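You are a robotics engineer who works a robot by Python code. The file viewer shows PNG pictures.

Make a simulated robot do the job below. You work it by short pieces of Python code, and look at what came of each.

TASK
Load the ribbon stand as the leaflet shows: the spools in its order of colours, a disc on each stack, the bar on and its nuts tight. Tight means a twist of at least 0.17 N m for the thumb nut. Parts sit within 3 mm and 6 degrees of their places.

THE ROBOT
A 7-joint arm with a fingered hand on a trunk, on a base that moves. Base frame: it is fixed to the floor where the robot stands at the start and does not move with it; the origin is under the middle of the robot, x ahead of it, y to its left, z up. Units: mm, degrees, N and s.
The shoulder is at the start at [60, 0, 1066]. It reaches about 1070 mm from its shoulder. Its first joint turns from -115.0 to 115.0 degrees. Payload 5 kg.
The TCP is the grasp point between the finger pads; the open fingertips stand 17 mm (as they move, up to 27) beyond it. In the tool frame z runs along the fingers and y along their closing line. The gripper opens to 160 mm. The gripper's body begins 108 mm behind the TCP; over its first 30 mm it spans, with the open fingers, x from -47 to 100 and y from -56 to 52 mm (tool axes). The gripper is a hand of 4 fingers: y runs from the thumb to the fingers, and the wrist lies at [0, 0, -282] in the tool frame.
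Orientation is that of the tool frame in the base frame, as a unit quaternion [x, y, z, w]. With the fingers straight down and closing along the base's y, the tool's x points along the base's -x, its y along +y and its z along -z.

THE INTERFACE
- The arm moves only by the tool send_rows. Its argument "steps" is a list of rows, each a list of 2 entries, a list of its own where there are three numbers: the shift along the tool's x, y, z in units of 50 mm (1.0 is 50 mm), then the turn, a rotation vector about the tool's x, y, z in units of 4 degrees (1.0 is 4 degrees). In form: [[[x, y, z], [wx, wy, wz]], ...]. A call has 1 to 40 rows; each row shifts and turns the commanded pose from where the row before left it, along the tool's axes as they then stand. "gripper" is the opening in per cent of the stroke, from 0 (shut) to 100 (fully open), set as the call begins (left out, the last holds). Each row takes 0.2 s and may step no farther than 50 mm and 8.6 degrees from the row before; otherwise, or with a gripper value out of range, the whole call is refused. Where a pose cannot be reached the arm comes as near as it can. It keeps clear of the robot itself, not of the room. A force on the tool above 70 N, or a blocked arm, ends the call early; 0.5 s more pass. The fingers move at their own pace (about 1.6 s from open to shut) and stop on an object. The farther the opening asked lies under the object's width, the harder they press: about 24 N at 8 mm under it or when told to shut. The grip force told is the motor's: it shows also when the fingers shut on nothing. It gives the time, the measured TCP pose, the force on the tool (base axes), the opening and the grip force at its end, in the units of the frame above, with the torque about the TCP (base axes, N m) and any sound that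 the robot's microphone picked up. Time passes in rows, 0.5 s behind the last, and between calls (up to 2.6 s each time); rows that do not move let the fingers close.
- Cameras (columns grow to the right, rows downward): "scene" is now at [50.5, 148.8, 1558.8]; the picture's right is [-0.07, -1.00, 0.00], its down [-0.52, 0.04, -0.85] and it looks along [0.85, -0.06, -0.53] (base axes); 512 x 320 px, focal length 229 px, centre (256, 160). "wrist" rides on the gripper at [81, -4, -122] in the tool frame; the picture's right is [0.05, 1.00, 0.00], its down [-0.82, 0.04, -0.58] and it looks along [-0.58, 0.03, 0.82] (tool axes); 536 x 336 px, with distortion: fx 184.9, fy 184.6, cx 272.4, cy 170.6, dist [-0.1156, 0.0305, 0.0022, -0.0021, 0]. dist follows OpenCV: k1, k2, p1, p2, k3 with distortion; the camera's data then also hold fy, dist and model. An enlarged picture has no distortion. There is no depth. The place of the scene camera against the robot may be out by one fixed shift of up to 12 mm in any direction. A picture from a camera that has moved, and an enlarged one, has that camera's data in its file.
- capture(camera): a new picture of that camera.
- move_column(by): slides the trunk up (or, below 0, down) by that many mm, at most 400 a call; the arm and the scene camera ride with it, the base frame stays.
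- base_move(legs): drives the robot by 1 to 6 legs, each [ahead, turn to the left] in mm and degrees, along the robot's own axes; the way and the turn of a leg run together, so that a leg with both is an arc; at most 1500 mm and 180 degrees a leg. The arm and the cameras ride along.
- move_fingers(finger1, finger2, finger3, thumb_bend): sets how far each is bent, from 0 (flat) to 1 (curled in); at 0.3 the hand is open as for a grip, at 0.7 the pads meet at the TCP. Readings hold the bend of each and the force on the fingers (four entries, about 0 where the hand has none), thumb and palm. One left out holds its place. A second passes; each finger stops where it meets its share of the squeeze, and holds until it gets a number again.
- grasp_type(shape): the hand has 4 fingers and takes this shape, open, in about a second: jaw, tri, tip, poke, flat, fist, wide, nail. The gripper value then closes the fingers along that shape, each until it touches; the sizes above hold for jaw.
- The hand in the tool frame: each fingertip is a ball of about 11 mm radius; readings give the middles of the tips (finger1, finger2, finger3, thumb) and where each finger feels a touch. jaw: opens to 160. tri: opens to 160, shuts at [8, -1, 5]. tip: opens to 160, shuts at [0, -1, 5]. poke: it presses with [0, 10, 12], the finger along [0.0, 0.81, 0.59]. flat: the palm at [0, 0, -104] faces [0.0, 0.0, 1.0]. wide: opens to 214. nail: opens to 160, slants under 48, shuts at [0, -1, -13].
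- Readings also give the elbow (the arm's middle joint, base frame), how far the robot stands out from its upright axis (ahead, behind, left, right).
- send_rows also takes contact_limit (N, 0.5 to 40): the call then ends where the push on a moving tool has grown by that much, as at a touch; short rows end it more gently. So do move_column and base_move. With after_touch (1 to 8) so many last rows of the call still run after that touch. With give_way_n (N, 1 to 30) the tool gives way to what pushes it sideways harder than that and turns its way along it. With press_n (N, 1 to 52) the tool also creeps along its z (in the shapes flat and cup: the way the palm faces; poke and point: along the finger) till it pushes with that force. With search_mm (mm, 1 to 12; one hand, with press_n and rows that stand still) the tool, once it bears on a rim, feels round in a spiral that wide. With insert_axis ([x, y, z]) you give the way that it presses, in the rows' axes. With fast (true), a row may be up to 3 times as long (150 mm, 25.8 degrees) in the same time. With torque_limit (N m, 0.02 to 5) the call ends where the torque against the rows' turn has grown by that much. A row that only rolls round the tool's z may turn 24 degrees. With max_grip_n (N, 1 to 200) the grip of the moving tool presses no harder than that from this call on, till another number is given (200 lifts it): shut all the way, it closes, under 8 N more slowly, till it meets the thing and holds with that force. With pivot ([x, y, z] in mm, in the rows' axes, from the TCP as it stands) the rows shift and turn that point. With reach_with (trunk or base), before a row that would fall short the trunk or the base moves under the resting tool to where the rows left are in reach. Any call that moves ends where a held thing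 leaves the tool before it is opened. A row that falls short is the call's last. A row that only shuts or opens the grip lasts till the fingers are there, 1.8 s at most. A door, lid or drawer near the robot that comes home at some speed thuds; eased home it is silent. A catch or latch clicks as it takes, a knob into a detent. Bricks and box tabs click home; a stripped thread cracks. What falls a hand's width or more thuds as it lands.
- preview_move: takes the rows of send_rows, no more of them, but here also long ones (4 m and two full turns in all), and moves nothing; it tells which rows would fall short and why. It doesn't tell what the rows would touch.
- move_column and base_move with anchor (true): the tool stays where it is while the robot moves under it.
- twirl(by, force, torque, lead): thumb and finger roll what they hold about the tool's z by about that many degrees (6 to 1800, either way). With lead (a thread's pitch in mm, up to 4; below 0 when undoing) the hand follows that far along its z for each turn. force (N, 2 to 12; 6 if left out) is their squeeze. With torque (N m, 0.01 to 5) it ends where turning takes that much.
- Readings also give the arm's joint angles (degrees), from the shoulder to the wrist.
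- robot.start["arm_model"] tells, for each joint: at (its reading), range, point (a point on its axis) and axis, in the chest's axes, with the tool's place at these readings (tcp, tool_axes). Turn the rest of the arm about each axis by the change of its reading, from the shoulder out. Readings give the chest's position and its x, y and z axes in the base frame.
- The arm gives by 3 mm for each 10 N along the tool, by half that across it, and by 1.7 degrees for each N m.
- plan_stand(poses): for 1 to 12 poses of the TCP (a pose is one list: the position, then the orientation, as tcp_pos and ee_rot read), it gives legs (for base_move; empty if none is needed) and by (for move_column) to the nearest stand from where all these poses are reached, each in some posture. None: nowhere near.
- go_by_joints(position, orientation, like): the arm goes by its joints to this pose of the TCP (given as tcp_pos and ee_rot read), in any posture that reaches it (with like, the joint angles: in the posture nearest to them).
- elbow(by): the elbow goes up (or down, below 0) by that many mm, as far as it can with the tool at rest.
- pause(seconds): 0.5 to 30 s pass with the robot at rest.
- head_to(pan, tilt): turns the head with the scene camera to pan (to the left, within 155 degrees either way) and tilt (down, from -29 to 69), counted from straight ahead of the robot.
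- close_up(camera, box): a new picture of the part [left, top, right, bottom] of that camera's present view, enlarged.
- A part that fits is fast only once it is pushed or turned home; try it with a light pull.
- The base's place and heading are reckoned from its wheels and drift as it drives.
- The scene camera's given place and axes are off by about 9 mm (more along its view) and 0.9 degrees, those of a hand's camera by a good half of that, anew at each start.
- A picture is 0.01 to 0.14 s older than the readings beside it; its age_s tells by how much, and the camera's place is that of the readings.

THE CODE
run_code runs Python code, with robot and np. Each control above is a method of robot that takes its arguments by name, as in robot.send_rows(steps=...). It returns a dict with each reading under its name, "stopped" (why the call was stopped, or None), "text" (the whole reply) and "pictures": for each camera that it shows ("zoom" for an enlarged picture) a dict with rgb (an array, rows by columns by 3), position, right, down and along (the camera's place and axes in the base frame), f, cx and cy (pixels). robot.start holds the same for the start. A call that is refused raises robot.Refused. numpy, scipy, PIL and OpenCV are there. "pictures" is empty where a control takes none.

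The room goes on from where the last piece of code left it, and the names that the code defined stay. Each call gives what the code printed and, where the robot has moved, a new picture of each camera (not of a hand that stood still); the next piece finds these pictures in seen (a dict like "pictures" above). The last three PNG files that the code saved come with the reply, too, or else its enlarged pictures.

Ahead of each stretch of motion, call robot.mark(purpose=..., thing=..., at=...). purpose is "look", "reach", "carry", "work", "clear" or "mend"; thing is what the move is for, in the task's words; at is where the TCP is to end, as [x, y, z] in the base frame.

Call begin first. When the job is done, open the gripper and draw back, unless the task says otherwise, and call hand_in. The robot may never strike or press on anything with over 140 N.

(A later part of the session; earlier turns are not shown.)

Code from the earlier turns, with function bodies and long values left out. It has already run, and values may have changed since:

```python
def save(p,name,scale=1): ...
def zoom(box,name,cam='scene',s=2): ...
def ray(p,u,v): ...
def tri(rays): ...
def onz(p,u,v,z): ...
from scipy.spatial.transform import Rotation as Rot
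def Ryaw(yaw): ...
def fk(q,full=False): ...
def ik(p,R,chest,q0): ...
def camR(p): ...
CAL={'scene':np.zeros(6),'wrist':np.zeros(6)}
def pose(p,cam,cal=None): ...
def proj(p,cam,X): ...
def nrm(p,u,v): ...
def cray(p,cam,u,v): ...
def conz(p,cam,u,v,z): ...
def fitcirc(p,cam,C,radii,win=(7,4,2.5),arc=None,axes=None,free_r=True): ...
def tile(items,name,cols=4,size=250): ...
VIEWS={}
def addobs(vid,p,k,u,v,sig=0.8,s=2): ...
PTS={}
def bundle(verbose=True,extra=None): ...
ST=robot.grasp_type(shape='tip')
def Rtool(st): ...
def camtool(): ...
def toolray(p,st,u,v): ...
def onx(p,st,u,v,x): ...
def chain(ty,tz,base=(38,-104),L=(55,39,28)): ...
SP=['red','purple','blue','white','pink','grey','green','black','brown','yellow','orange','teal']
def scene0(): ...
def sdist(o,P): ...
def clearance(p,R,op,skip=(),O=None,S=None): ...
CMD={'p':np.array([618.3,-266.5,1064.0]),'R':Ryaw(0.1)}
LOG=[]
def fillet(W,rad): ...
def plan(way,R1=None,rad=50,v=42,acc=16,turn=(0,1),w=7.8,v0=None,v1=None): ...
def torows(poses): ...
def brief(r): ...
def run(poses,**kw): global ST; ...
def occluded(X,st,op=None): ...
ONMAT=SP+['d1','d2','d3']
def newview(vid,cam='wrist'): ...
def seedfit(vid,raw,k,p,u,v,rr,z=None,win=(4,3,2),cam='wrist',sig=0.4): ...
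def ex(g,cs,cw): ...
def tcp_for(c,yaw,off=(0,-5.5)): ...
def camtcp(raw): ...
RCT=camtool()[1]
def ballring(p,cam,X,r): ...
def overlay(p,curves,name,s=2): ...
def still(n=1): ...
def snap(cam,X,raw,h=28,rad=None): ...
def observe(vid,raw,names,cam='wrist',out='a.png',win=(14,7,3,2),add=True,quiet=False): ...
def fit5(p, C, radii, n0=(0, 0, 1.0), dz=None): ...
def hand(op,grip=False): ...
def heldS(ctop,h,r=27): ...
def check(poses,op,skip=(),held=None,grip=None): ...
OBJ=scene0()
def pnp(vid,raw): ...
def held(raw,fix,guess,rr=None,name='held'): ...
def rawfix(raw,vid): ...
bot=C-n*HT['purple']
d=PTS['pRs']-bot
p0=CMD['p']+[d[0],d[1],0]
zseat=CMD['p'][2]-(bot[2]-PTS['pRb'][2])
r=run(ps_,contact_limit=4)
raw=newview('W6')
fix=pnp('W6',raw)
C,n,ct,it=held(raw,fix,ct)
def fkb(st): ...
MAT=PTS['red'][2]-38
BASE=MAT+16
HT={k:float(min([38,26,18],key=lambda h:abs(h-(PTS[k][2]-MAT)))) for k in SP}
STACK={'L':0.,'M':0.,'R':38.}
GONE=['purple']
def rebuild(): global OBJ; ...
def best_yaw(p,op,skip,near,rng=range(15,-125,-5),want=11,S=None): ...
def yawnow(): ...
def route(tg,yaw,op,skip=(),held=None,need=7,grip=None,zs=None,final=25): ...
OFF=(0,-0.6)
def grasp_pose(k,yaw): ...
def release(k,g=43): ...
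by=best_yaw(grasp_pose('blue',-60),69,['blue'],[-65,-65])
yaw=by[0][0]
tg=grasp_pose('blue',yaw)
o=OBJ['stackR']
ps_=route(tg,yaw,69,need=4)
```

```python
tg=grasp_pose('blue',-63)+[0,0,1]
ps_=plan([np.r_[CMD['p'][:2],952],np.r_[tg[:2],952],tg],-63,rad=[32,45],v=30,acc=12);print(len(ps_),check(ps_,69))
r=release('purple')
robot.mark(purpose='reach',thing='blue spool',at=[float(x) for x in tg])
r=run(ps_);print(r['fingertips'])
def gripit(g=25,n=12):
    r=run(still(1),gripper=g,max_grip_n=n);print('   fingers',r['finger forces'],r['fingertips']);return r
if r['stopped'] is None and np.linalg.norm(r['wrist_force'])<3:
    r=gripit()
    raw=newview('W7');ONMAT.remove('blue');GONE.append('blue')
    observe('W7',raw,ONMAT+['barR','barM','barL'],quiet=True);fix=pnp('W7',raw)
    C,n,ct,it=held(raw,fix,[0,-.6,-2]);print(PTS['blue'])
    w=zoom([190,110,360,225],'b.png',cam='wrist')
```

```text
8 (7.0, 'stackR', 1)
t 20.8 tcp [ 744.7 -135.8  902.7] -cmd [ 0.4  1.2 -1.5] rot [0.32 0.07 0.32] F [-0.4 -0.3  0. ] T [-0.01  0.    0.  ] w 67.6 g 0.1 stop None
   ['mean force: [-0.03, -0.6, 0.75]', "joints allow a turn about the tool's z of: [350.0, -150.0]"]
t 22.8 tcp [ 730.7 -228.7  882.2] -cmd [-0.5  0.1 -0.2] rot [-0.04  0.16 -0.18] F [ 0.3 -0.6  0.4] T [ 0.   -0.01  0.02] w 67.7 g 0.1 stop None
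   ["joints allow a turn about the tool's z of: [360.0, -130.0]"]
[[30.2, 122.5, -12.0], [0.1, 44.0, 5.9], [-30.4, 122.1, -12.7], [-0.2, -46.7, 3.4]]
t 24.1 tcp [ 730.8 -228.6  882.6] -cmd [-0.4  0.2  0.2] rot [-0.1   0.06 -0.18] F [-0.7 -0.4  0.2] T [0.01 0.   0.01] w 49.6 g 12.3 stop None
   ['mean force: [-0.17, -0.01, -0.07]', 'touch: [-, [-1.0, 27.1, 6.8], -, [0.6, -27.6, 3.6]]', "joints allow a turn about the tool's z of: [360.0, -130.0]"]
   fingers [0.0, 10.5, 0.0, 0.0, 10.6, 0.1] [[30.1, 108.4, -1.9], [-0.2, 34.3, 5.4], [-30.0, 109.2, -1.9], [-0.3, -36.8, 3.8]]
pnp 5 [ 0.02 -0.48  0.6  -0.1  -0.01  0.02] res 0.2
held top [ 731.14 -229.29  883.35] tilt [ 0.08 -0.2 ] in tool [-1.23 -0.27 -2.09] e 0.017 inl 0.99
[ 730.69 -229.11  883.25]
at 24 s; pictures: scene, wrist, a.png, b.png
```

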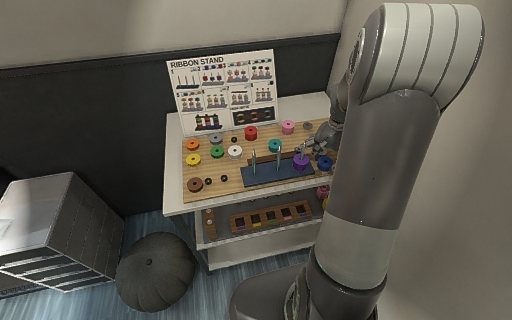

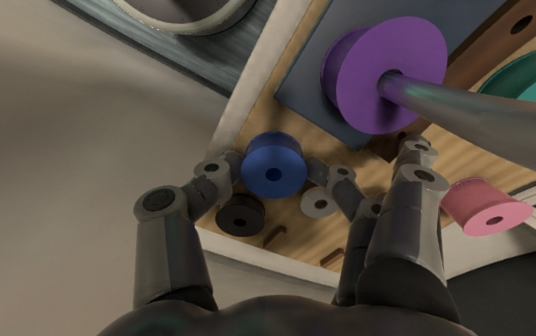

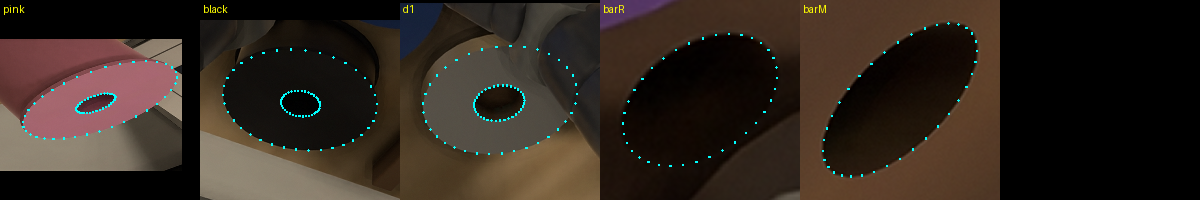

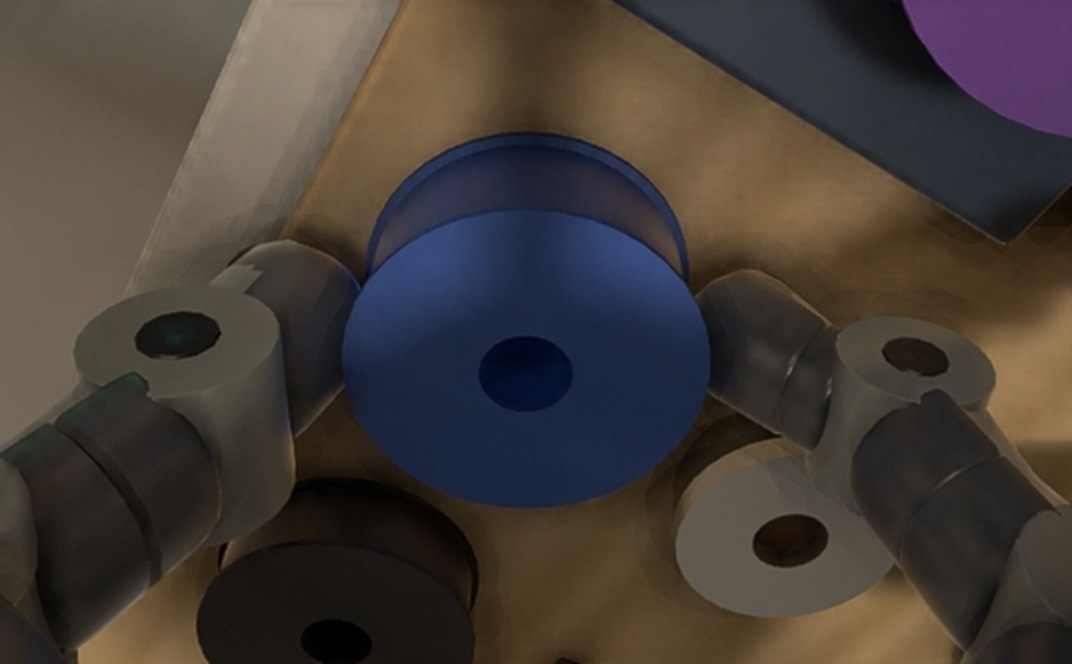

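```python
VN=[8]
def look(names=None,out=None,quiet=True):
    vid='W%d'%VN[0];VN[0]+=1;raw=newview(vid)
    res=observe(vid,raw,names or ([k for k in ONMAT]+[k for k in ['barR','barM','barL'] if 'bar' not in GONE]+['pLt','pMt','pRt']),quiet=quiet,out=out,win=(10,6,3,2))
    print(list(res));fix=pnp(vid,raw) if res else np.zeros(6);return raw,fix
def carry(k,s,ct,near,gap=9,h=None,r=27,op=50,yaw=None):
    rebuild();h=h or HT[k];zs=max(BASE+STACK[s]+h+ct[2],901)
    pin=PTS['p'+s+'s']
    if yaw is None:
        by=best_yaw(np.r_[pin[:2],zs],69,['pin'+s,'stack'+s],near);yaw=by[0][0];print('place yaw',by[0])
    tg=tcp_for(np.r_[pin[:2],PTS['p'+s+'t'][2]+gap+h+ct[2]+1.3],yaw,ct);hs=heldS(ct,h,r)
    p0=CMD['p'];best=None
    for z1 in (tg[2]+3,tg[2]+12):
      for rad in (140,110,80,55,35):
        for turn in ((0.15,0.92),(0.3,0.95),(0.45,0.97)):
          ps=plan([np.r_[p0[:2],z1],np.r_[tg[:2],z1],tg],yaw,rad=[rad,14],turn=turn)
          if best and len(ps)>=len(best[0]): continue
          c1=check(ps[:2],op,held=hs,skip=['base','bar'] if k!='bar' else ['base']);sv=dict(CMD);CMD['p'],CMD['R']=ps[1];c=check(ps[2:],op,held=hs);CMD.update(sv)
          if c[0]>=7.5 and c1[0]>=2: best=(ps,c,c1,z1,rad,turn)
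    if best is None: raise RuntimeError('no carry route')
    print('carry',len(best[0]),best[1:])
    robot.mark(purpose='carry',thing=k+' spool' if k in SP else 'disc',at=[float(tg[0]),float(tg[1]),float(zs)])
    rr=run(best[0])
    raw,fix=look();C,n,ct,it=held(raw,fix,ct,None if k in SP else RD);bot=C-n*h
    e=camtcp(raw)[0]+fix[:3]-CMD['p'];d=pin-bot
    print('pin-bottom',d,'arm err',e)
    return dict(k=k,s=s,C=C,n=n,ct=ct,bot=bot,e=e,d=d,h=h,it=it)
A=carry('blue','M',ct,[-63,-63,-15]);tile([A['it']],'a.png',cols=1,size=400)
```

```text
place yaw (-60, np.float64(10.4), 'base')
carry 10 ((8.3, 'pinM', 8), (17.5, 'stackR', 1), np.float64(1038.0694652237307), 80, (0.15, 0.92))
t 26.5 tcp [ 745.2  -49.2 1034.2] -cmd [-0.7  0.1 -0.9] rot [-0.26  0.02  0.16] F [0.6 0.9 0. ] T [-0.06 -0.03  0.04] w 49.4 g 12.2 stop None
   ['touch: [-, [-0.9, 26.6, 6.7], -, [1.3, -27.3, 3.7]]', "joints allow a turn about the tool's z of: [230.0, -110.0]"]
['white', 'pink', 'grey', 'green', 'd1', 'd2', 'd3', 'barM', 'barL', 'pLt', 'pRt']
pnp 11 [-0.12  1.23  0.35 -0.13  0.02 -0.02] res 0.7
held top [ 746.06  -49.36 1034.39] tilt [ 0.29 -0.05] in tool [-1.43 -0.32 -1.78] e 0.028 inl 0.92
pin-bottom [  0.36  -1.18 -28.49] arm err [-0.28  1.34 -2.46]
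at 27 s; pictures: scene, wrist, a.png
```

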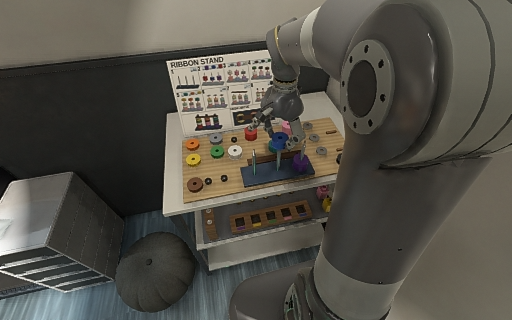

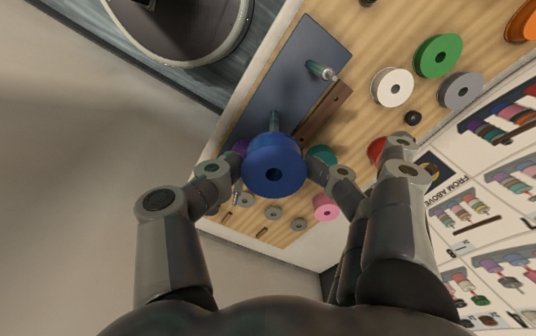

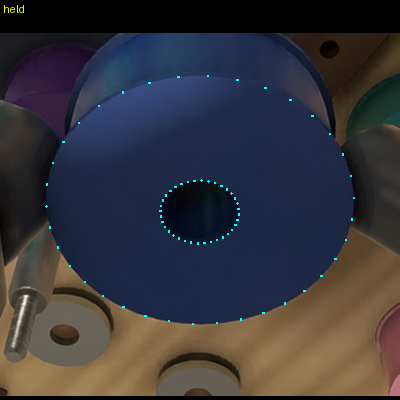

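```python
def insert(A,extra=0.3):
    s=A['s'];corr=(A['d']+0.5*A['e'])[:2];p0=CMD['p'].copy();xy=p0[:2]+corr
    zsh=p0[2]+A['d'][2]                      # commanded z with the bottom at the shoulder
    zs=max(p0[2]+A['e'][2]-(A['bot'][2]-BASE-STACK[s])+1.0+extra,902.0)
    zz=[p0[2]-4,p0[2]-11]
    while zz[-1]>max(zsh-3,zs+0.01): zz.append(max(zz[-1]-8,zs))
    L=zz[-1]-zs
    if L>0.01:
        n=max(1,int(np.ceil(L/17)));u=np.linspace(0,1,n+1)[1:];zz+=list(zz[-1]-L*(0.35*u+0.65*(3*u*u-2*u**3)))
    print('corr',corr,'z',np.round(zz,0))
    r=run([(np.r_[xy,z],CMD['R']) for z in zz])
    raw=robot.capture(camera='wrist')['pictures']['wrist']
    C,n,ct,it=held(raw,np.zeros(6),A['ct'],None if A['k'] in SP else RD)
    print('gap under',round(C[2]-A['h']-BASE-STACK[s],1),'slip',ct-A['ct'])
    ok=r['stopped'] is None and np.linalg.norm(r['wrist_force'])<7 and abs(ct[2]-A['ct'][2])<2.5
    if ok: STACK[s]+=A['h'];rebuild()
    return ok
ok=insert(A);print(ok)
def plan_pick(k,near):
    rebuild();by=best_yaw(grasp_pose(k,-45),69,[k],near);print(k,by)
    return by[0][0]
yaw=plan_pick('red',[-60,-60])
```

```text
corr [ 0.22 -0.51] z [1031. 1024. 1016. 1008. 1000.  990.  972.  951.  930.  912.  902.]
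t 29.2 tcp [745.3 -49.5 901. ] -cmd [-0.8  0.3 -1. ] rot [-0.1   0.06 -0.  ] F [ 0.1 -0.9  0.1] T [ 0.01 -0.01 -0.01] w 49.4 g 11.7 stop None
   ['touch: [-, [-1.8, 26.6, 6.4], -, [0.9, -27.3, 4.2]]', "joints allow a turn about the tool's z of: [340.0, -130.0]"]
held top [746.29 -50.47 901.1 ] tilt [ 0.15 -0.12] in tool [-1.14 -0.13 -1.78] e 0.029 inl 0.74
gap under 1.9 slip [ 0.29  0.19 -0.  ]
True
red ((-5, np.float64(10.1), 'nut3'), [(15, -5.0), (10, 3.0), (5, 4.5), (0, 7.7), (-5, 10.1), (-10, 8.4), (-15, 4.8), (-20, 3.5), (-25, 4.0), (-30, 5.2), (-35, -1.4), (-40, -7.4), (-45, -12.7), (-50, -17.3), (-55, -21.2), (-60, -24.3), (-65, -26.6), (-70, -28.1), (-75, -28.7), (-80, -28.5), (-85, -27.5), (-90, -25.7), (-95, -27.5), (-100, -28.5), (-105, -28.7), (-110, -28.1), (-115, -26.6), (-120, -24.3)])
at 29 s; pictures: scene, wrist, 157_zoom.png
```

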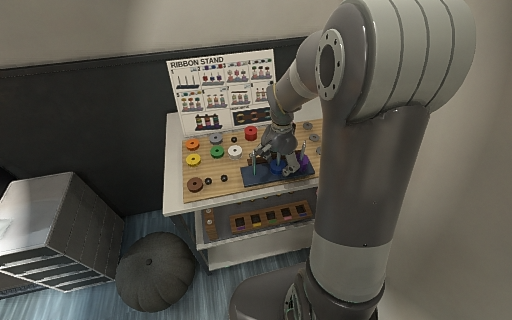

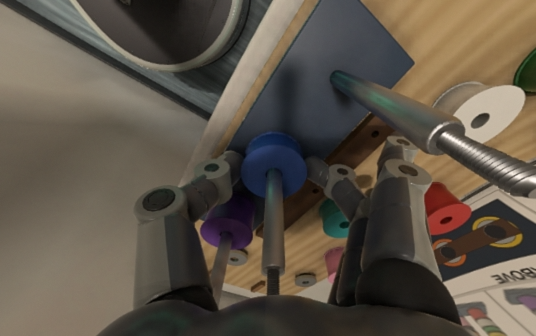

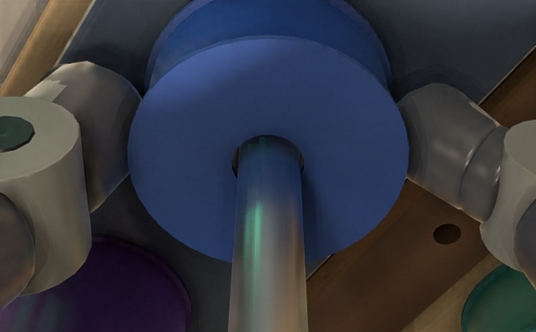

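```python
def shrink(k,r):
    if k in OBJ: OBJ[k]=OBJ[k][:2]+(r,)+OBJ[k][3:]
def route_pick(k,tg,yaw,s_from,op=69,need=8,rt=23.):
    rebuild();shrink(k,rt)
    if s_from: shrink('stack'+s_from,24.)
    endc=clearance(tg,Ryaw(yaw).as_matrix(),op)[0];stc=clearance(CMD['p'],CMD['R'].as_matrix(),op)[0]
    ps=route(tg,yaw,op,need=min(need,endc-0.5,stc-0.5));rebuild();return ps
def pick(k,yaw,prev,s_from,dz=0):
    tg=grasp_pose(k,yaw)+[0,0,dz];ps=route_pick(k,tg,yaw,s_from)
    print(np.array([p for p,_ in ps]).round(0).tolist())
    release(prev)
    robot.mark(purpose='reach',thing=k+' spool',at=[float(x) for x in tg])
    r=run(ps)
    assert r['stopped'] is None and np.linalg.norm(r['wrist_force'])<3
    r=gripit();assert 47<r['gripper_width']<53
    ONMAT.remove(k);GONE.append(k)
    raw,fix=look();C,n,ct,it=held(raw,fix,[0,-.6,tg[2]-1.2-PTS[k][2]]);print('moved by',C-PTS[k]);tile([it],'a.png',cols=1,size=300)
    return ct
ct=pick('red',-5,'blue','M')
```

```text
route 13 rows ((2.8, 'pinM', 3), np.float64(937.0), np.float64(937.0), 35, np.float64(23.573089972543812))
[[748.0, -49.0, 917.0], [765.0, -45.0, 935.0], [784.0, -41.0, 937.0], [800.0, -37.0, 937.0], [815.0, -33.0, 937.0], [829.0, -30.0, 937.0], [844.0, -26.0, 937.0], [861.0, -22.0, 937.0], [886.0, -16.0, 937.0], [923.0, -7.0, 937.0], [951.0, 0.0, 924.0], [952.0, 0.0, 900.0], [952.0, 0.0, 888.0]]
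t 30.6 tcp [745.6 -49.5 901.3] -cmd [-0.5  0.3 -0.7] rot [-0.06 -0.1  -0.  ] F [ 0.4  0.1 -0.2] T [-0.04  0.03 -0.01] w 68.7 g 0.1 stop None
   ['mean force: [0.23, 0.05, 0.07]', "joints allow a turn about the tool's z of: [340.0, -130.0]"]
t 33.7 tcp [953.4   0.7 887.6] -cmd [ 1.   0.3 -0.8] rot [0.   0.   0.19] F [ 0.4 -0.2 -0.4] T [-0.01  0.01  0.  ] w 68.8 g 0.1 stop None
   ["joints allow a turn about the tool's z of: [360.0, -80.0]"]
t 35.0 tcp [953.3   0.6 887.4] -cmd [ 0.9  0.2 -1. ] rot [0.   0.   0.07] F [-0.1 -0.2 -0.7] T [-0.01  0.   -0.01] w 48.8 g 12.7 stop None
   ['mean force: [0.09, 0.05, 0.1]', 'touch: [-, [0.0, 26.7, 6.0], -, [-0.7, -26.6, 4.3]]', "joints allow a turn about the tool's z of: [360.0, -80.0]"]
   fingers [0.1, 10.6, 0.0, 0.0, 10.6, 0.0] [[30.0, 108.2, -3.0], [0.4, 34.3, 6.5], [-30.6, 107.9, -2.6], [-0.2, -37.2, 4.0]]
['white', 'green', 'orange', 'd3']
pnp 4 [-1.88 -1.01 -0.6   0.08  0.01 -0.02] res 0.6
held top [952.5    0.38 895.07] tilt [ 0.18 -0.32] in tool [ 0.53 -0.09 -8.39] e 0.027 inl 0.93
moved by [ 0.12  0.62 -0.16]
at 35 s; pictures: scene, wrist, a.png
```

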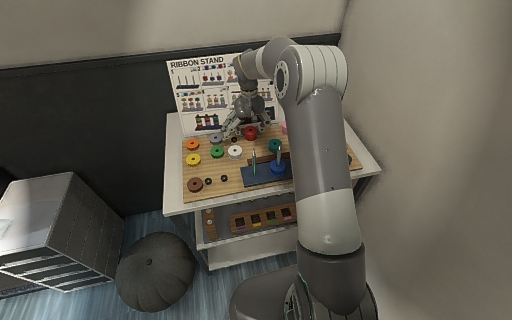

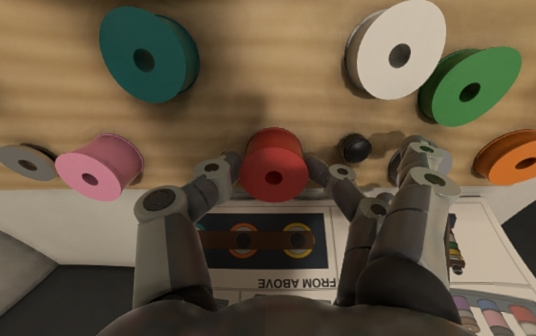

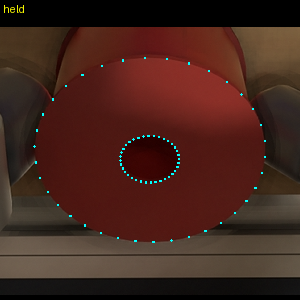

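```python
_check=check
def check(poses,op,skip=(),held=None,grip=None,nopalm=False):
    S=hand(op,(held is not None) if grip is None else grip)
    if held is not None: S=np.r_[S,held]
    pp=[(CMD['p'],CMD['R'])]+poses;best=(999,'',0)
    for i in range(1,len(pp)):
        n=max(3,int(np.linalg.norm(pp[i][0]-pp[i-1][0])/7));dr=(pp[i-1][1].inv()*pp[i][1]).as_rotvec()
        for t in np.linspace(0,1,n+1)[1:]:
            p=pp[i-1][0]*(1-t)+pp[i][0]*t
            rising=np.linalg.norm((p-CMD['p'])[:2])<3 and p[2]>=CMD['p'][2] and p[2]<CMD['p'][2]+12
            c=clearance(p,(pp[i-1][1]*Rot.from_rotvec(dr*t)).as_matrix(),op,skip,S=S[S[:,2]>-110] if rising else S)
            if c[0]<best[0]: best=(float(c[0]),c[1],i)
    return best
def route_pick(k,tg,yaw,s_from,op=69,need=9,rt=22.):
    rebuild();shrink(k,rt)
    if s_from: shrink('stack'+s_from,23.)
    endc=clearance(tg,Ryaw(yaw).as_matrix(),op)[0];print('end clearance',endc)
    ps=route(tg,yaw,op,need=max(6,min(need,endc-0.5)));rebuild();return ps
A=carry('red','L',ct,[-5,-70])
```

```text
place yaw (-35, np.float64(12.2), 'base')
carry 10 ((8.3, 'pinL', 8), (16.0, 'grey', 1), np.float64(1043.7345431135727), 140, (0.15, 0.92))
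t 37.5 tcp [ 748.4   32.9 1039.2] -cmd [-0.3 -1.5 -1.5] rot [-0.07 -0.22  0.09] F [-0.8  0.3 -0.6] T [ 0.02 -0.03  0.01] w 48.8 g 11.8 stop None
   ['touch: [-, [-0.2, 25.7, 5.7], -, [-0.9, -27.5, 3.6]]', "joints allow a turn about the tool's z of: [240.0, -100.0]"]
['white', 'pink', 'grey', 'green', 'black', 'brown', 'yellow', 'd3']
pnp 8 [-1.14  0.33  1.5  -0.   -0.04 -0.02] res 0.6
held top [ 747.62   33.37 1047.9 ] tilt [-0.1  -0.27] in tool [ 0.18 -0.15 -8.35] e 0.028 inl 0.85
pin-bottom [  0.56   1.07 -29.96] arm err [-0.86 -0.99 -1.18]
at 37 s; pictures: scene, wrist, 185_zoom.png, 186_zoom.png, 187_zoom.png
```

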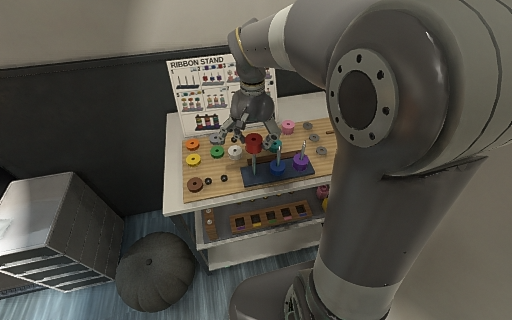

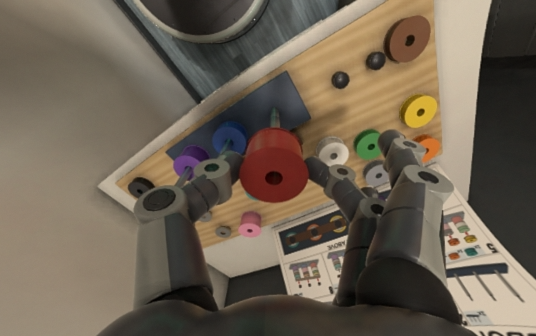

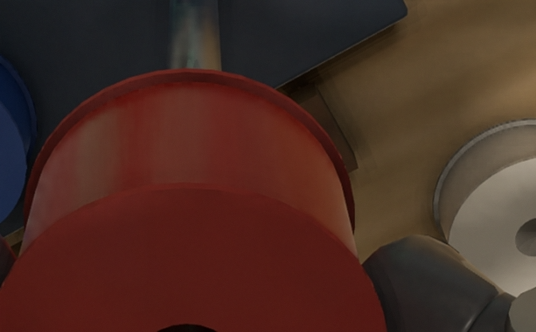

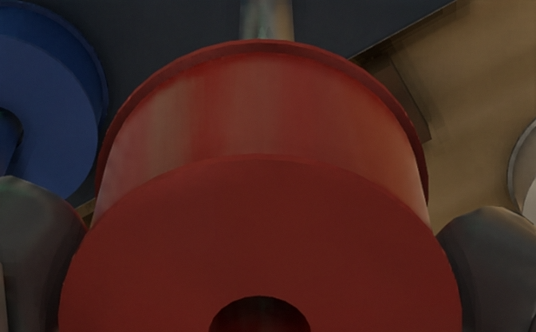

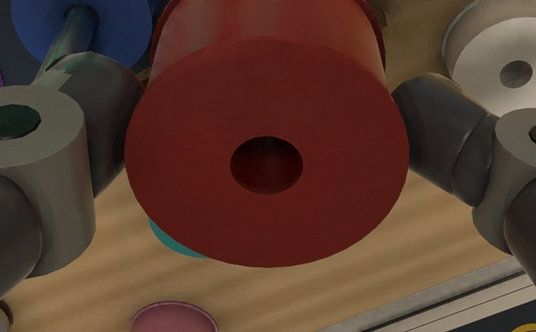

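```python
def standview(name='a.png'):
    vid='W%d'%(VN[0]-1);fx=VIEWS[vid].get('fix',np.zeros(6))
    q=robot.close_up(camera='wrist',box=[180,60,370,200])['pictures']['zoom'];q['fix']=fx
    t=np.linspace(0,6.28,16)
    overlay(q,[proj(q,'wrist',np.r_[PTS['p'+s+'s'][:2],0]+np.c_[6*np.cos(t),6*np.sin(t),z+0*t]) for s in 'LMR' for z in np.arange(BASE+STACK[s],980,25)],name)
standview()
```

```text
at 37 s; pictures: a.png
```

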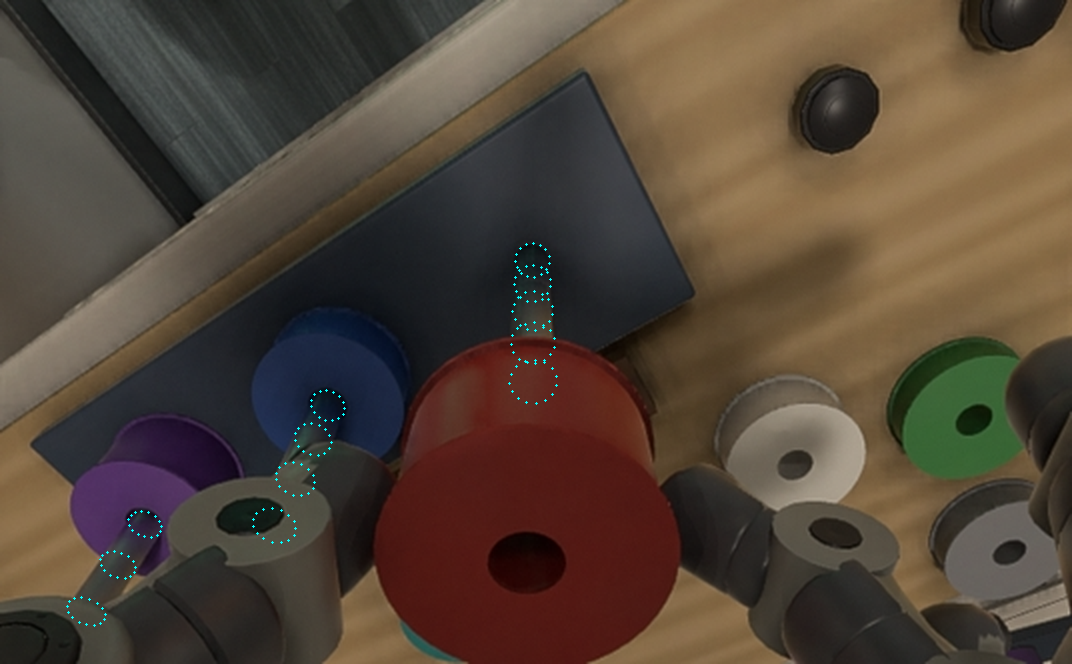

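```python
ok=insert(A);print(ok)
for k in ('white','grey','pink'): plan_pick(k,[-35,-40])
tile([A['it']],'a.png',cols=1,size=200)
```

```text
corr [0.13 0.57] z [1037. 1030. 1022. 1014. 1006.  995.  977.  955.  933.  915.  904.]
t 40.1 tcp [748.5  35.6 902.8] -cmd [-0.4  0.6 -1.4] rot [-0.04  0.25 -0.02] F [-0.2 -0.8  0.1] T [0. 0. 0.] w 48.9 g 11.9 stop None
   ['touch: [-, [-0.1, 25.9, 5.5], -, [-1.0, -26.9, 3.8]]', "joints allow a turn about the tool's z of: [360.0, -140.0]"]
held top [749.43  33.91 911.43] tilt [ 0.05 -0.13] in tool [ 0.46 -0.34 -8.7 ] e 0.024 inl 0.69
gap under 0.2 slip [ 0.28 -0.19 -0.36]
True
white ((-120, np.float64(8.2), 'nut3'), [(15, 3.4), (10, -0.2), (5, -3.5), (0, -6.3), (-5, -8.9), (-10, -10.7), (-15, -10.8), (-20, -10.8), (-25, -10.8), (-30, -10.2), (-35, -8.0), (-40, -5.3), (-45, -4.8), (-50, -4.8), (-55, -4.8), (-60, -4.8), (-65, -4.8), (-70, -4.8), (-75, -4.8), (-80, -4.8), (-85, -4.8), (-90, -1.9), (-95, -1.1), (-100, -1.1), (-105, 0.0), (-110, 2.1), (-115, 4.8), (-120, 8.2)])
grey ((-25, np.float64(-6.6), 'orange'), [(15, -9.2), (10, -9.2), (5, -6.3), (0, -9.2), (-5, -9.2), (-10, -9.2), (-15, -9.2), (-20, -9.2), (-25, -6.6), (-30, -12.6), (-35, -19.2), (-40, -25.2), (-45, -30.5), (-50, -35.1), (-55, -38.9), (-60, -42.0), (-65, -44.3), (-70, -45.8), (-75, -46.4), (-80, -46.2), (-85, -45.2), (-90, -43.4), (-95, -45.2), (-100, -46.2), (-105, -46.4), (-110, -45.8), (-115, -44.3), (-120, -42.0)])
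pink ((-25, np.float64(14.3), 'leaflet'), [(15, -4.8), (10, 3.0), (5, 12.3), (0, 14.5), (-5, 14.6), (-10, 15.3), (-15, 16.7), (-20, 18.6), (-25, 14.3), (-30, 8.3), (-35, 1.6), (-40, -4.3), (-45, -9.6), (-50, -14.3), (-55, -18.1), (-60, -21.2), (-65, -23.5), (-70, -25.0), (-75, -25.6), (-80, -16.5), (-85, -19.9), (-90, -22.6), (-95, -24.4), (-100, -25.4), (-105, -25.6), (-110, -1.7), (-115, 29.9), (-120, 31.7)])
at 40 s; pictures: scene, wrist, a.png
```

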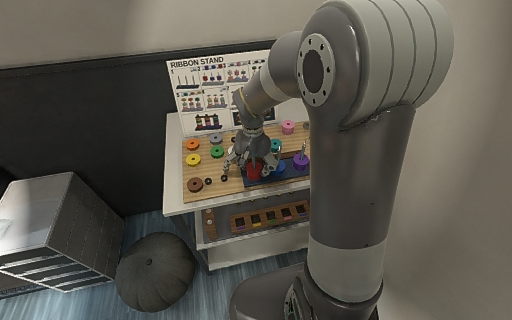

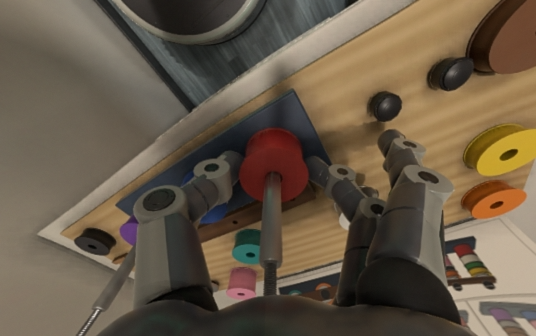

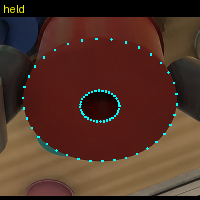

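```python
import itertools
YS=list(range(15,-216,-5))
def table(order):
    sv=list(GONE),dict(STACK);out=[]
    for k,s in order:
        rebuild();a=np.array([clearance(grasp_pose(k,y)-[0,0,1],Ryaw(y).as_matrix(),69,[k],S=hand(69,'both'))[0] for y in YS]);GONE.append(k);rebuild()
        z=BASE+STACK[s]+(grasp_pose(k,0)[2]-1.2-MAT)
        b=np.array([clearance(np.r_[PTS['p'+s+'s'][:2],z],Ryaw(y).as_matrix(),69,['pin'+s,'stack'+s],S=hand(69,'both'))[0] for y in YS]);STACK[s]+=HT[k]
        out.append((k,a,b))
    GONE[:]=sv[0];STACK.update(sv[1]);rebuild();return out
def spans(a,t):
    o=[];st=None
    for y,v in list(zip(YS,a))+[(None,-9)]:
        if v>=t and st is None: st=y
        if v<t and st is not None: o.append((st,last));st=None
        last=y
    return o
order=[('white','L'),('grey','R'),('pink','M'),('green','L'),('brown','R'),('black','M'),('teal','R'),('yellow','L'),('orange','M')]
for k,a,b in table(order): print(k,'pick>=8',spans(a,8),'>=12',spans(a,12),'max',a.max(),YS[a.argmax()],'| place>=10',spans(b,10))
```

```text
white pick>=8 [(-120, -155)] >=12 [(-125, -150)] max 22.6 -140 | place>=10 [(-25, -135)]
grey pick>=8 [(-170, -175)] >=12 [] max 8.8 -170 | place>=10 [(-50, -160), (-205, -215)]
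pink pick>=8 [(5, -25), (-115, -155), (-180, -185)] >=12 [(0, -25), (-115, -145)] max 32.0 -120 | place>=10 [(-50, -135)]
green pick>=8 [(-80, -115), (-150, -150), (-180, -185), (-205, -210)] >=12 [(-80, -110), (-185, -185)] max 19.2 -90 | place>=10 [(-25, -135)]
brown pick>=8 [(-40, -50), (-135, -135)] >=12 [(-45, -45)] max 14.0 -45 | place>=10 [(-50, -150), (-210, -215)]
black pick>=8 [(-135, -145), (-215, -215)] >=12 [] max 11.8 -140 | place>=10 [(-45, -135)]
teal pick>=8 [(-5, -25), (-155, -180)] >=12 [(-10, -20), (-160, -175)] max 19.9 -170 | place>=10 [(-45, -155), (-210, -215)]
yellow pick>=8 [(15, -50), (-135, -205)] >=12 [(15, -45), (-135, -205)] max 56.6 0 | place>=10 [(-25, -140)]
orange pick>=8 [(15, -35), (-165, -215)] >=12 [(15, -35), (-165, -215)] max 59.3 0 | place>=10 [(-45, -135)]
at 40 s; pictures: none, as the robot has not moved
```

```python
ct=pick('white',-128,'red','L')
A=carry('white','L',ct,None,yaw=-132);standview()
```

```text
end clearance 11.9
route 18 rows ((9.0, 'pinL', 11), np.float64(1029.179929494167), np.float64(941.6664099102366), 35, 35)
[[749.0, 35.0, 920.0], [749.0, 35.0, 945.0], [749.0, 35.0, 961.0], [749.0, 35.0, 974.0], [749.0, 35.0, 986.0], [749.0, 35.0, 997.0], [750.0, 36.0, 1007.0], [756.0, 38.0, 1016.0], [765.0, 41.0, 1015.0], [774.0, 45.0, 1011.0], [783.0, 48.0, 1004.0], [793.0, 52.0, 997.0], [805.0, 57.0, 988.0], [824.0, 64.0, 975.0], [853.0, 75.0, 952.0], [869.0, 81.0, 920.0], [870.0, 81.0, 894.0], [870.0, 81.0, 882.0]]
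t 41.4 tcp [748.2  35.7 903.1] -cmd [-0.7  0.7 -1.1] rot [-0.07  0.14 -0.02] F [ 0.8 -0.6 -0.5] T [0.04 0.02 0.  ] w 67.4 g 0.2 stop None
   ['mean force: [0.08, -0.31, -0.05]', "joints allow a turn about the tool's z of: [360.0, -140.0]"]
t 45.5 tcp [869.1  81.1 879.9] -cmd [-0.6 -0.2 -1.8] rot [-0.15  0.31 -0.05] F [ 0.6 -0.5 -0.3] T [ 0.01 -0.02  0.01] w 67.8 g 0.2 stop None
   ["joints allow a turn about the tool's z of: [240.0, -230.0]"]
t 46.6 tcp [869.3  81.1 879.5] -cmd [-0.4 -0.2 -2.2] rot [-0.15  0.31  0.1 ] F [ 0.1 -0.8  0.2] T [-0.01 -0.02  0.  ] w 50.5 g 12.2 stop None
   ['mean force: [0.23, 0.08, 0.03]', 'touch: [-, [-0.3, 25.9, 6.0], -, [-0.1, -27.7, 4.3]]', "joints allow a turn about the tool's z of: [240.0, -230.0]"]
   fingers [0.0, 10.3, 0.1, 0.1, 10.3, 0.0] [[29.9, 113.3, -5.8], [0.0, 33.3, 5.9], [-30.8, 113.1, -6.1], [-0.1, -37.6, 4.1]]
['grey', 'green', 'brown', 'barR', 'barM', 'barL']
pnp 6 [-0.29  0.85  1.2  -0.    0.1   0.02] res 0.8
held top [868.77  81.47 883.57] tilt [0.03 0.13] in tool [-1.14 -0.58 -3.77] e 0.032 inl 0.78
moved by [-0.43 -0.17  0.1 ]
carry 9 ((8.3, 'pinL', 7), (17.9, 'green', 1), np.float64(1036.357516173843), 140, (0.15, 0.92))
t 48.8 tcp [ 748.5   35.7 1033.4] -cmd [-0.9  0.6  0. ] rot [ 0.15 -0.06 -0.1 ] F [0.2 0.8 0.3] T [0.01 0.01 0.03] w 49.7 g 11.7 stop None
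   ['touch: [-, [-0.6, 26.4, 6.3], -, [-0.1, -27.5, 3.7]]', "joints allow a turn about the tool's z of: [150.0, -200.0]"]
['pink', 'teal', 'barR', 'barM', 'barL', 'pMt']
pnp 6 [ 0.3   0.21  0.03 -0.02  0.03  0.  ] res 0.7
held top [ 748.81   34.9  1036.16] tilt [-0.46 -0.21] in tool [-1.02 -0.11 -3.61] e 0.021 inl 0.94
pin-bottom [ -0.77  -0.37 -30.23] arm err [ 0.13  0.51 -0.81]
at 49 s; pictures: scene, wrist, a.png
```

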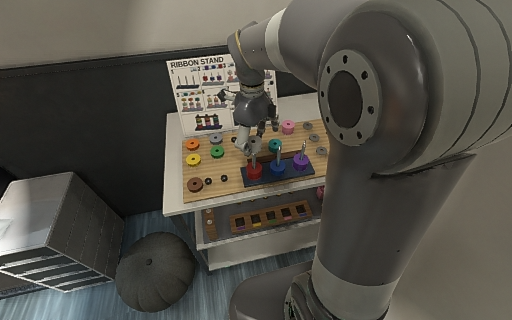

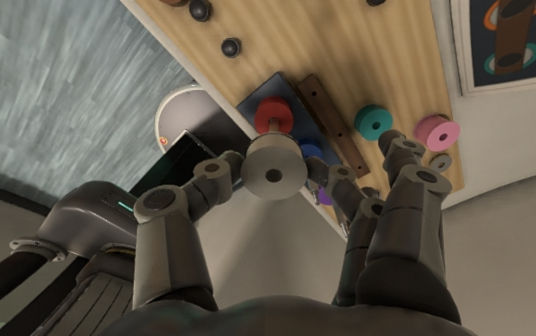

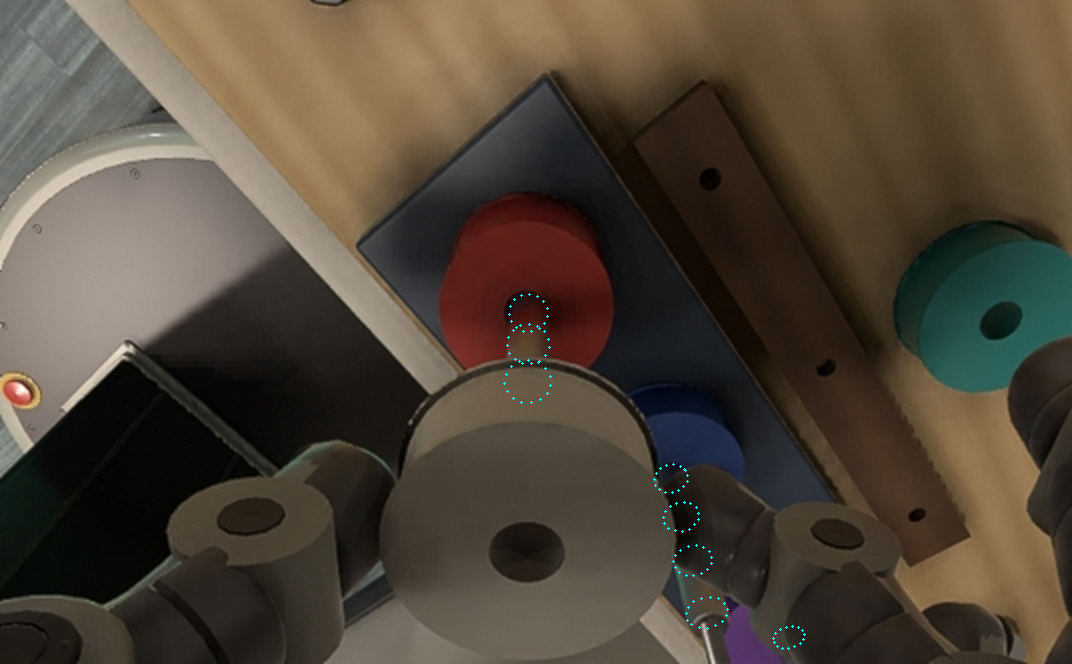

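```python
ok=insert(A);assert ok
bundle(False,ex);MAT=PTS['red'][2]-38;BASE=MAT+16;print(MAT,PTS['pLs'],PTS['grey'])
ct=pick('grey',-171,'white','L',dz=0.5)
w=zoom([170,100,450,230],'b.png',cam='wrist')
```

```text
corr [-0.71 -0.12] z [1029. 1022. 1014. 1006.  998.  986.  967.  947.  935.]
t 51.1 tcp [748.3  34.  935.1] -cmd [-0.4 -1.   0.2] rot [0.1  0.05 0.05] F [0.  0.3 0.3] T [-0.04 -0.03 -0.03] w 49.3 g 12.3 stop None
   ['touch: [-, [0.4, 25.8, 6.8], -, [-0.1, -26.7, 4.7]]', "joints allow a turn about the tool's z of: [150.0, -210.0]"]
held top [747.9   34.65 936.71] tilt [-0.56 -0.01] in tool [-0.81 -0.17 -3.72] e 0.032 inl 0.71
gap under -0.5 slip [ 0.21 -0.06 -0.11]
cost 61.9 n 212 scene [-1.6   0.73 -2.28  0.15 -0.46  0.45] [-1.78  3.37  2.81] wrist [ 0.62 -5.52 -6.07  0.16 -0.86  0.01] +- [0.29 1.86 2.62 0.04 0.05 0.06] st [ 2.04  0.97 -0.09]
bad []
857.6001783343802 [748.15  34.72 980.31] [966.75 144.3  875.81]
end clearance 9.5
route 10 rows ((9.0, 'stackL', 2), np.float64(954.913564423198), np.float64(938.3001783343802), 60, np.float64(35.0))
[[756.0, 38.0, 946.0], [781.0, 51.0, 951.0], [816.0, 69.0, 950.0], [849.0, 85.0, 947.0], [880.0, 100.0, 945.0], [912.0, 116.0, 942.0], [947.0, 134.0, 938.0], [966.0, 143.0, 913.0], [967.0, 144.0, 890.0], [967.0, 144.0, 878.0]]
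t 52.6 tcp [748.6  34.  935. ] -cmd [-0.1 -1.   0.1] rot [0.1  0.05 0.05] F [-0.8 -1.1  0. ] T [ 0.   -0.01  0.  ] w 68.5 g 0.0 stop None
   ['mean force: [-0.14, 0.07, 0.51]', "joints allow a turn about the tool's z of: [150.0, -210.0]"]
t 55.1 tcp [966.5 144.7 879.4] -cmd [-0.3  1.   1.1] rot [ 0.02 -0.23 -0.05] F [-1.4 -0.6  6.4] T [-0.09  0.    0.  ] w 68.2 g 0.2 stop None
   ['touch: [-, [-0.3, 43.9, 17.9], -, [-2.8, -52.9, 18.4]]', "joints allow a turn about the tool's z of: [180.0, -260.0]"]
Traceback (most recent call last):
  File "code39", line 4, in <module>
    ct=pick('grey',-171,'white','L',dz=0.5)
  File "code33", line 15, in pick
    assert r['stopped'] is None and np.linalg.norm(r['wrist_force'])<3
           ^^^^^^^^^^^^^^^^^^^^^^^^^^^^^^^^^^^^^^^^^^^^^^^^^^^^^^^^^^^
AssertionError
at 55 s; pictures: scene, wrist, 220_zoom.png
```

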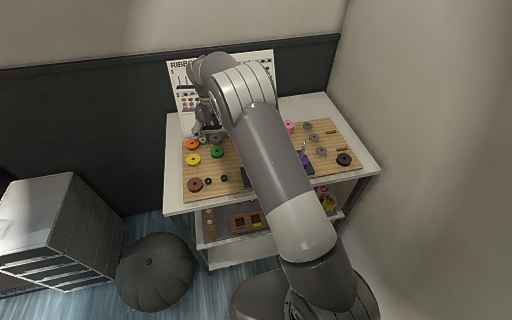

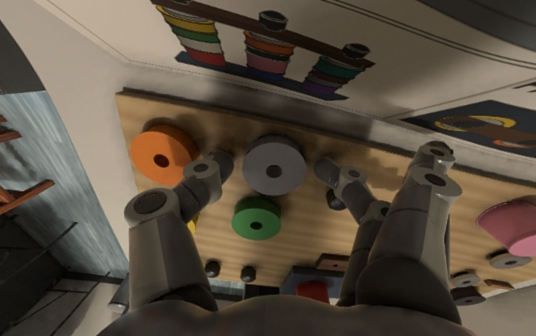

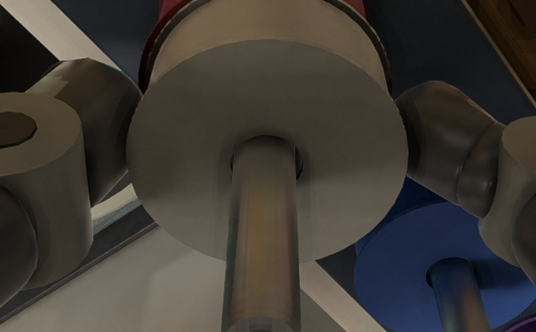

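```python
raw,fix=look()
vid='W%d'%(VN[0]-1);print(camtcp(raw)[0],fix,fkb(ST)[0],ST['tcp_pos'],ST['fingertips'])
ZT=camtcp(raw)[0][2]+fix[2]   # tool height in the present map
print('mat below TCP in map',ZT-MAT)
dzc=(ZT-MAT)-18.0
Rc=RCT;cz=(Rc@CAL['wrist'][:3])[2]-dzc;print('camera offset tool',Rc@CAL['wrist'][:3],'->z',cz)
def ex(g,cs,cw): return [(g('barL')+g('barR')-2*g('barM'))/0.15,np.array([((RCT@cw[:3])[2]-cz)/0.05])]
bundle(False,ex);MAT=PTS['red'][2]-38;BASE=MAT+16;print(MAT,RCT@CAL['wrist'][:3])
for k in ['pLt','pMt','pRt','pLs','pLb','grey','barM','d2']: print(k,PTS[k])
w=zoom([170,100,450,230],'b.png',cam='wrist')
```

```text
['grey', 'green', 'orange', 'd2', 'barL']
pnp 5 [-0.08 -0.13 -0.07  0.05 -0.01 -0.02] res 0.8
[968.12 144.43 878.96] [-0.08 -0.13 -0.07  0.05 -0.01 -0.02] [967.99 145.42 879.4 ] [966.5, 144.7, 879.4] [[30.5, 121.4, -11.5], [0.7, 44.1, 4.7], [-29.9, 124.2, -14.6], [-0.2, -46.3, 4.3]]
mat below TCP in map 21.285689394144015
camera offset tool [ 8.03  0.2  -1.76] ->z -5.0460246814729235
cost 62.8 n 217 scene [-1.26  0.01 -3.17  0.15 -0.46  0.45] [-1.57  3.72  4.95] wrist [ 0.64 -3.61 -8.74  0.16 -0.86  0.01] +- [0.27 0.22 0.16 0.03 0.04 0.06] st [ 2.21  0.97 -0.09]
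bad []
860.8952416635199 [ 8.02  0.23 -5.05]
pLt [ 748.22   34.63 1004.64]
pMt [ 746.24  -50.36 1004.65]
pRt [ 744.19 -135.38 1004.65]
pLs [748.17  34.72 983.61]
pLb [748.23  34.71 877.28]
grey [966.81 144.33 879.03]
barM [811.63 -65.27 870.81]
d2 [ 871.79 -248.29  873.78]
at 55 s; pictures: b.png
```

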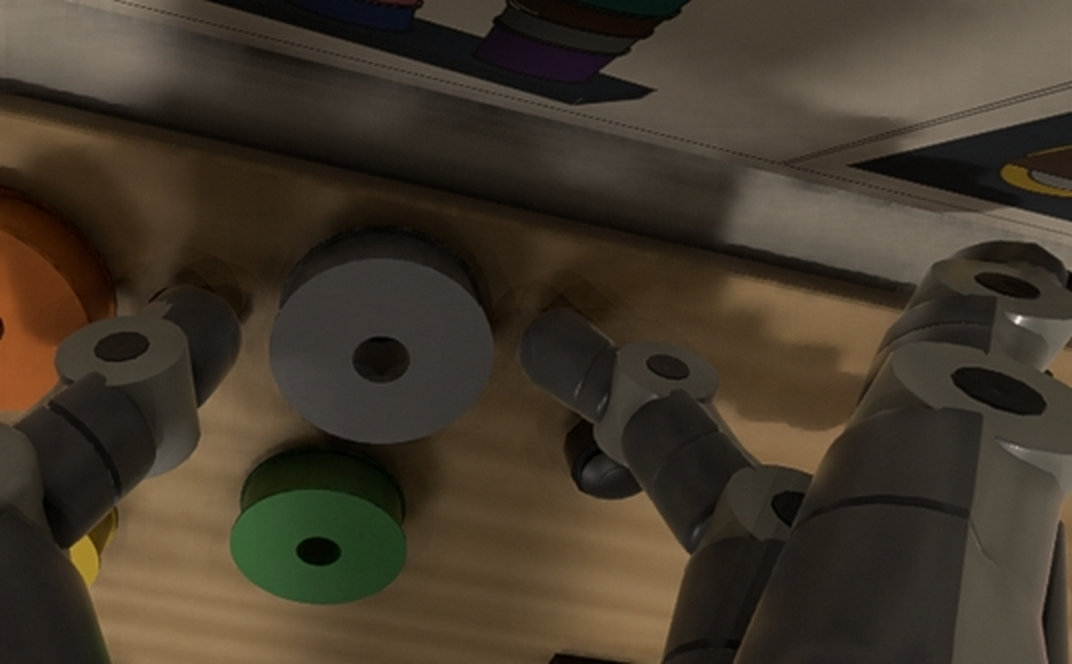

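```python
def grasp_pose(k,yaw):
    z=max(PTS[k][2]-{38:8,26:4,18:0}[HT[k]],MAT+19.3)+1.5
    return tcp_for(np.r_[PTS[k][:2],z],yaw,OFF)
rebuild()
k='grey';tg=CMD['p']+[0,0,3.2]
r=run([(tg,CMD['R'])]*2,gripper=25,max_grip_n=12);print(r['finger forces'],r['fingertips'])
if r['gripper_force']<10: r=gripit()
assert 47<r['gripper_width']<53
ONMAT.remove(k);GONE.append(k)
raw,fix=look();C,n,ct,it=held(raw,fix,[0,-.6,1]);print('moved by',C-PTS[k])
A=carry('grey','R',ct,None,yaw=-152);standview()
```

```text
t 56.0 tcp [967.1 144.5 880.7] -cmd [ 0.3  0.8 -0.8] rot [ 0.02 -0.23  0.06] F [ 0.2 -0.4  1. ] T [-0.01 -0.01  0.02] w 48.9 g 11.8 stop None
   ['touch: [-, [-0.2, 28.0, 8.6], -, [0.0, -25.4, 3.1]]', "joints allow a turn about the tool's z of: [180.0, -260.0]"]
[0.0, 10.5, 0.0, 0.0, 9.2, 0.0] [[30.7, 116.5, -7.3], [-0.1, 35.3, 6.7], [-30.1, 117.6, -9.9], [0.8, -36.3, 3.9]]
['green', 'orange', 'd2', 'barL']
pnp 4 [-0.4  -0.36  0.53  0.08 -0.04 -0.03] res 0.8
held top [966.49 143.61 878.54] tilt [0.09 0.04] in tool [-1.85  0.48  0.86] e 0.023 inl 0.94
moved by [-0.32 -0.72 -0.49]
carry 13 ((8.3, 'pinR', 11), (16.8, 'nut3', 1), np.float64(1036.8120113895893), 140, (0.15, 0.92))
t 59.0 tcp [ 746.5 -134.5 1033.8] -cmd [ 0.9 -0.4 -0. ] rot [ 0.14 -0.08  0.13] F [-0.8  0.5  0.1] T [0.01 0.03 0.  ] w 48.9 g 12.0 stop None
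   ['touch: [-, [-0.2, 27.3, 6.2], -, [0.4, -26.5, 4.6]]', "joints allow a turn about the tool's z of: [150.0, -190.0]"]
['teal', 'd1', 'd2', 'd3', 'barR', 'barM', 'barL', 'pLt', 'pMt']
pnp 9 [-1.03 -0.1  -0.53  0.03 -0.04  0.  ] res 0.8
held top [ 745.21 -136.17 1031.84] tilt [-0.02 -0.32] in tool [-1.82  0.69  0.78] e 0.026 inl 0.89
pin-bottom [ -1.05   0.71 -30.29] arm err [ 0.91 -0.65 -1.18]
at 59 s; pictures: scene, wrist, a.png
```

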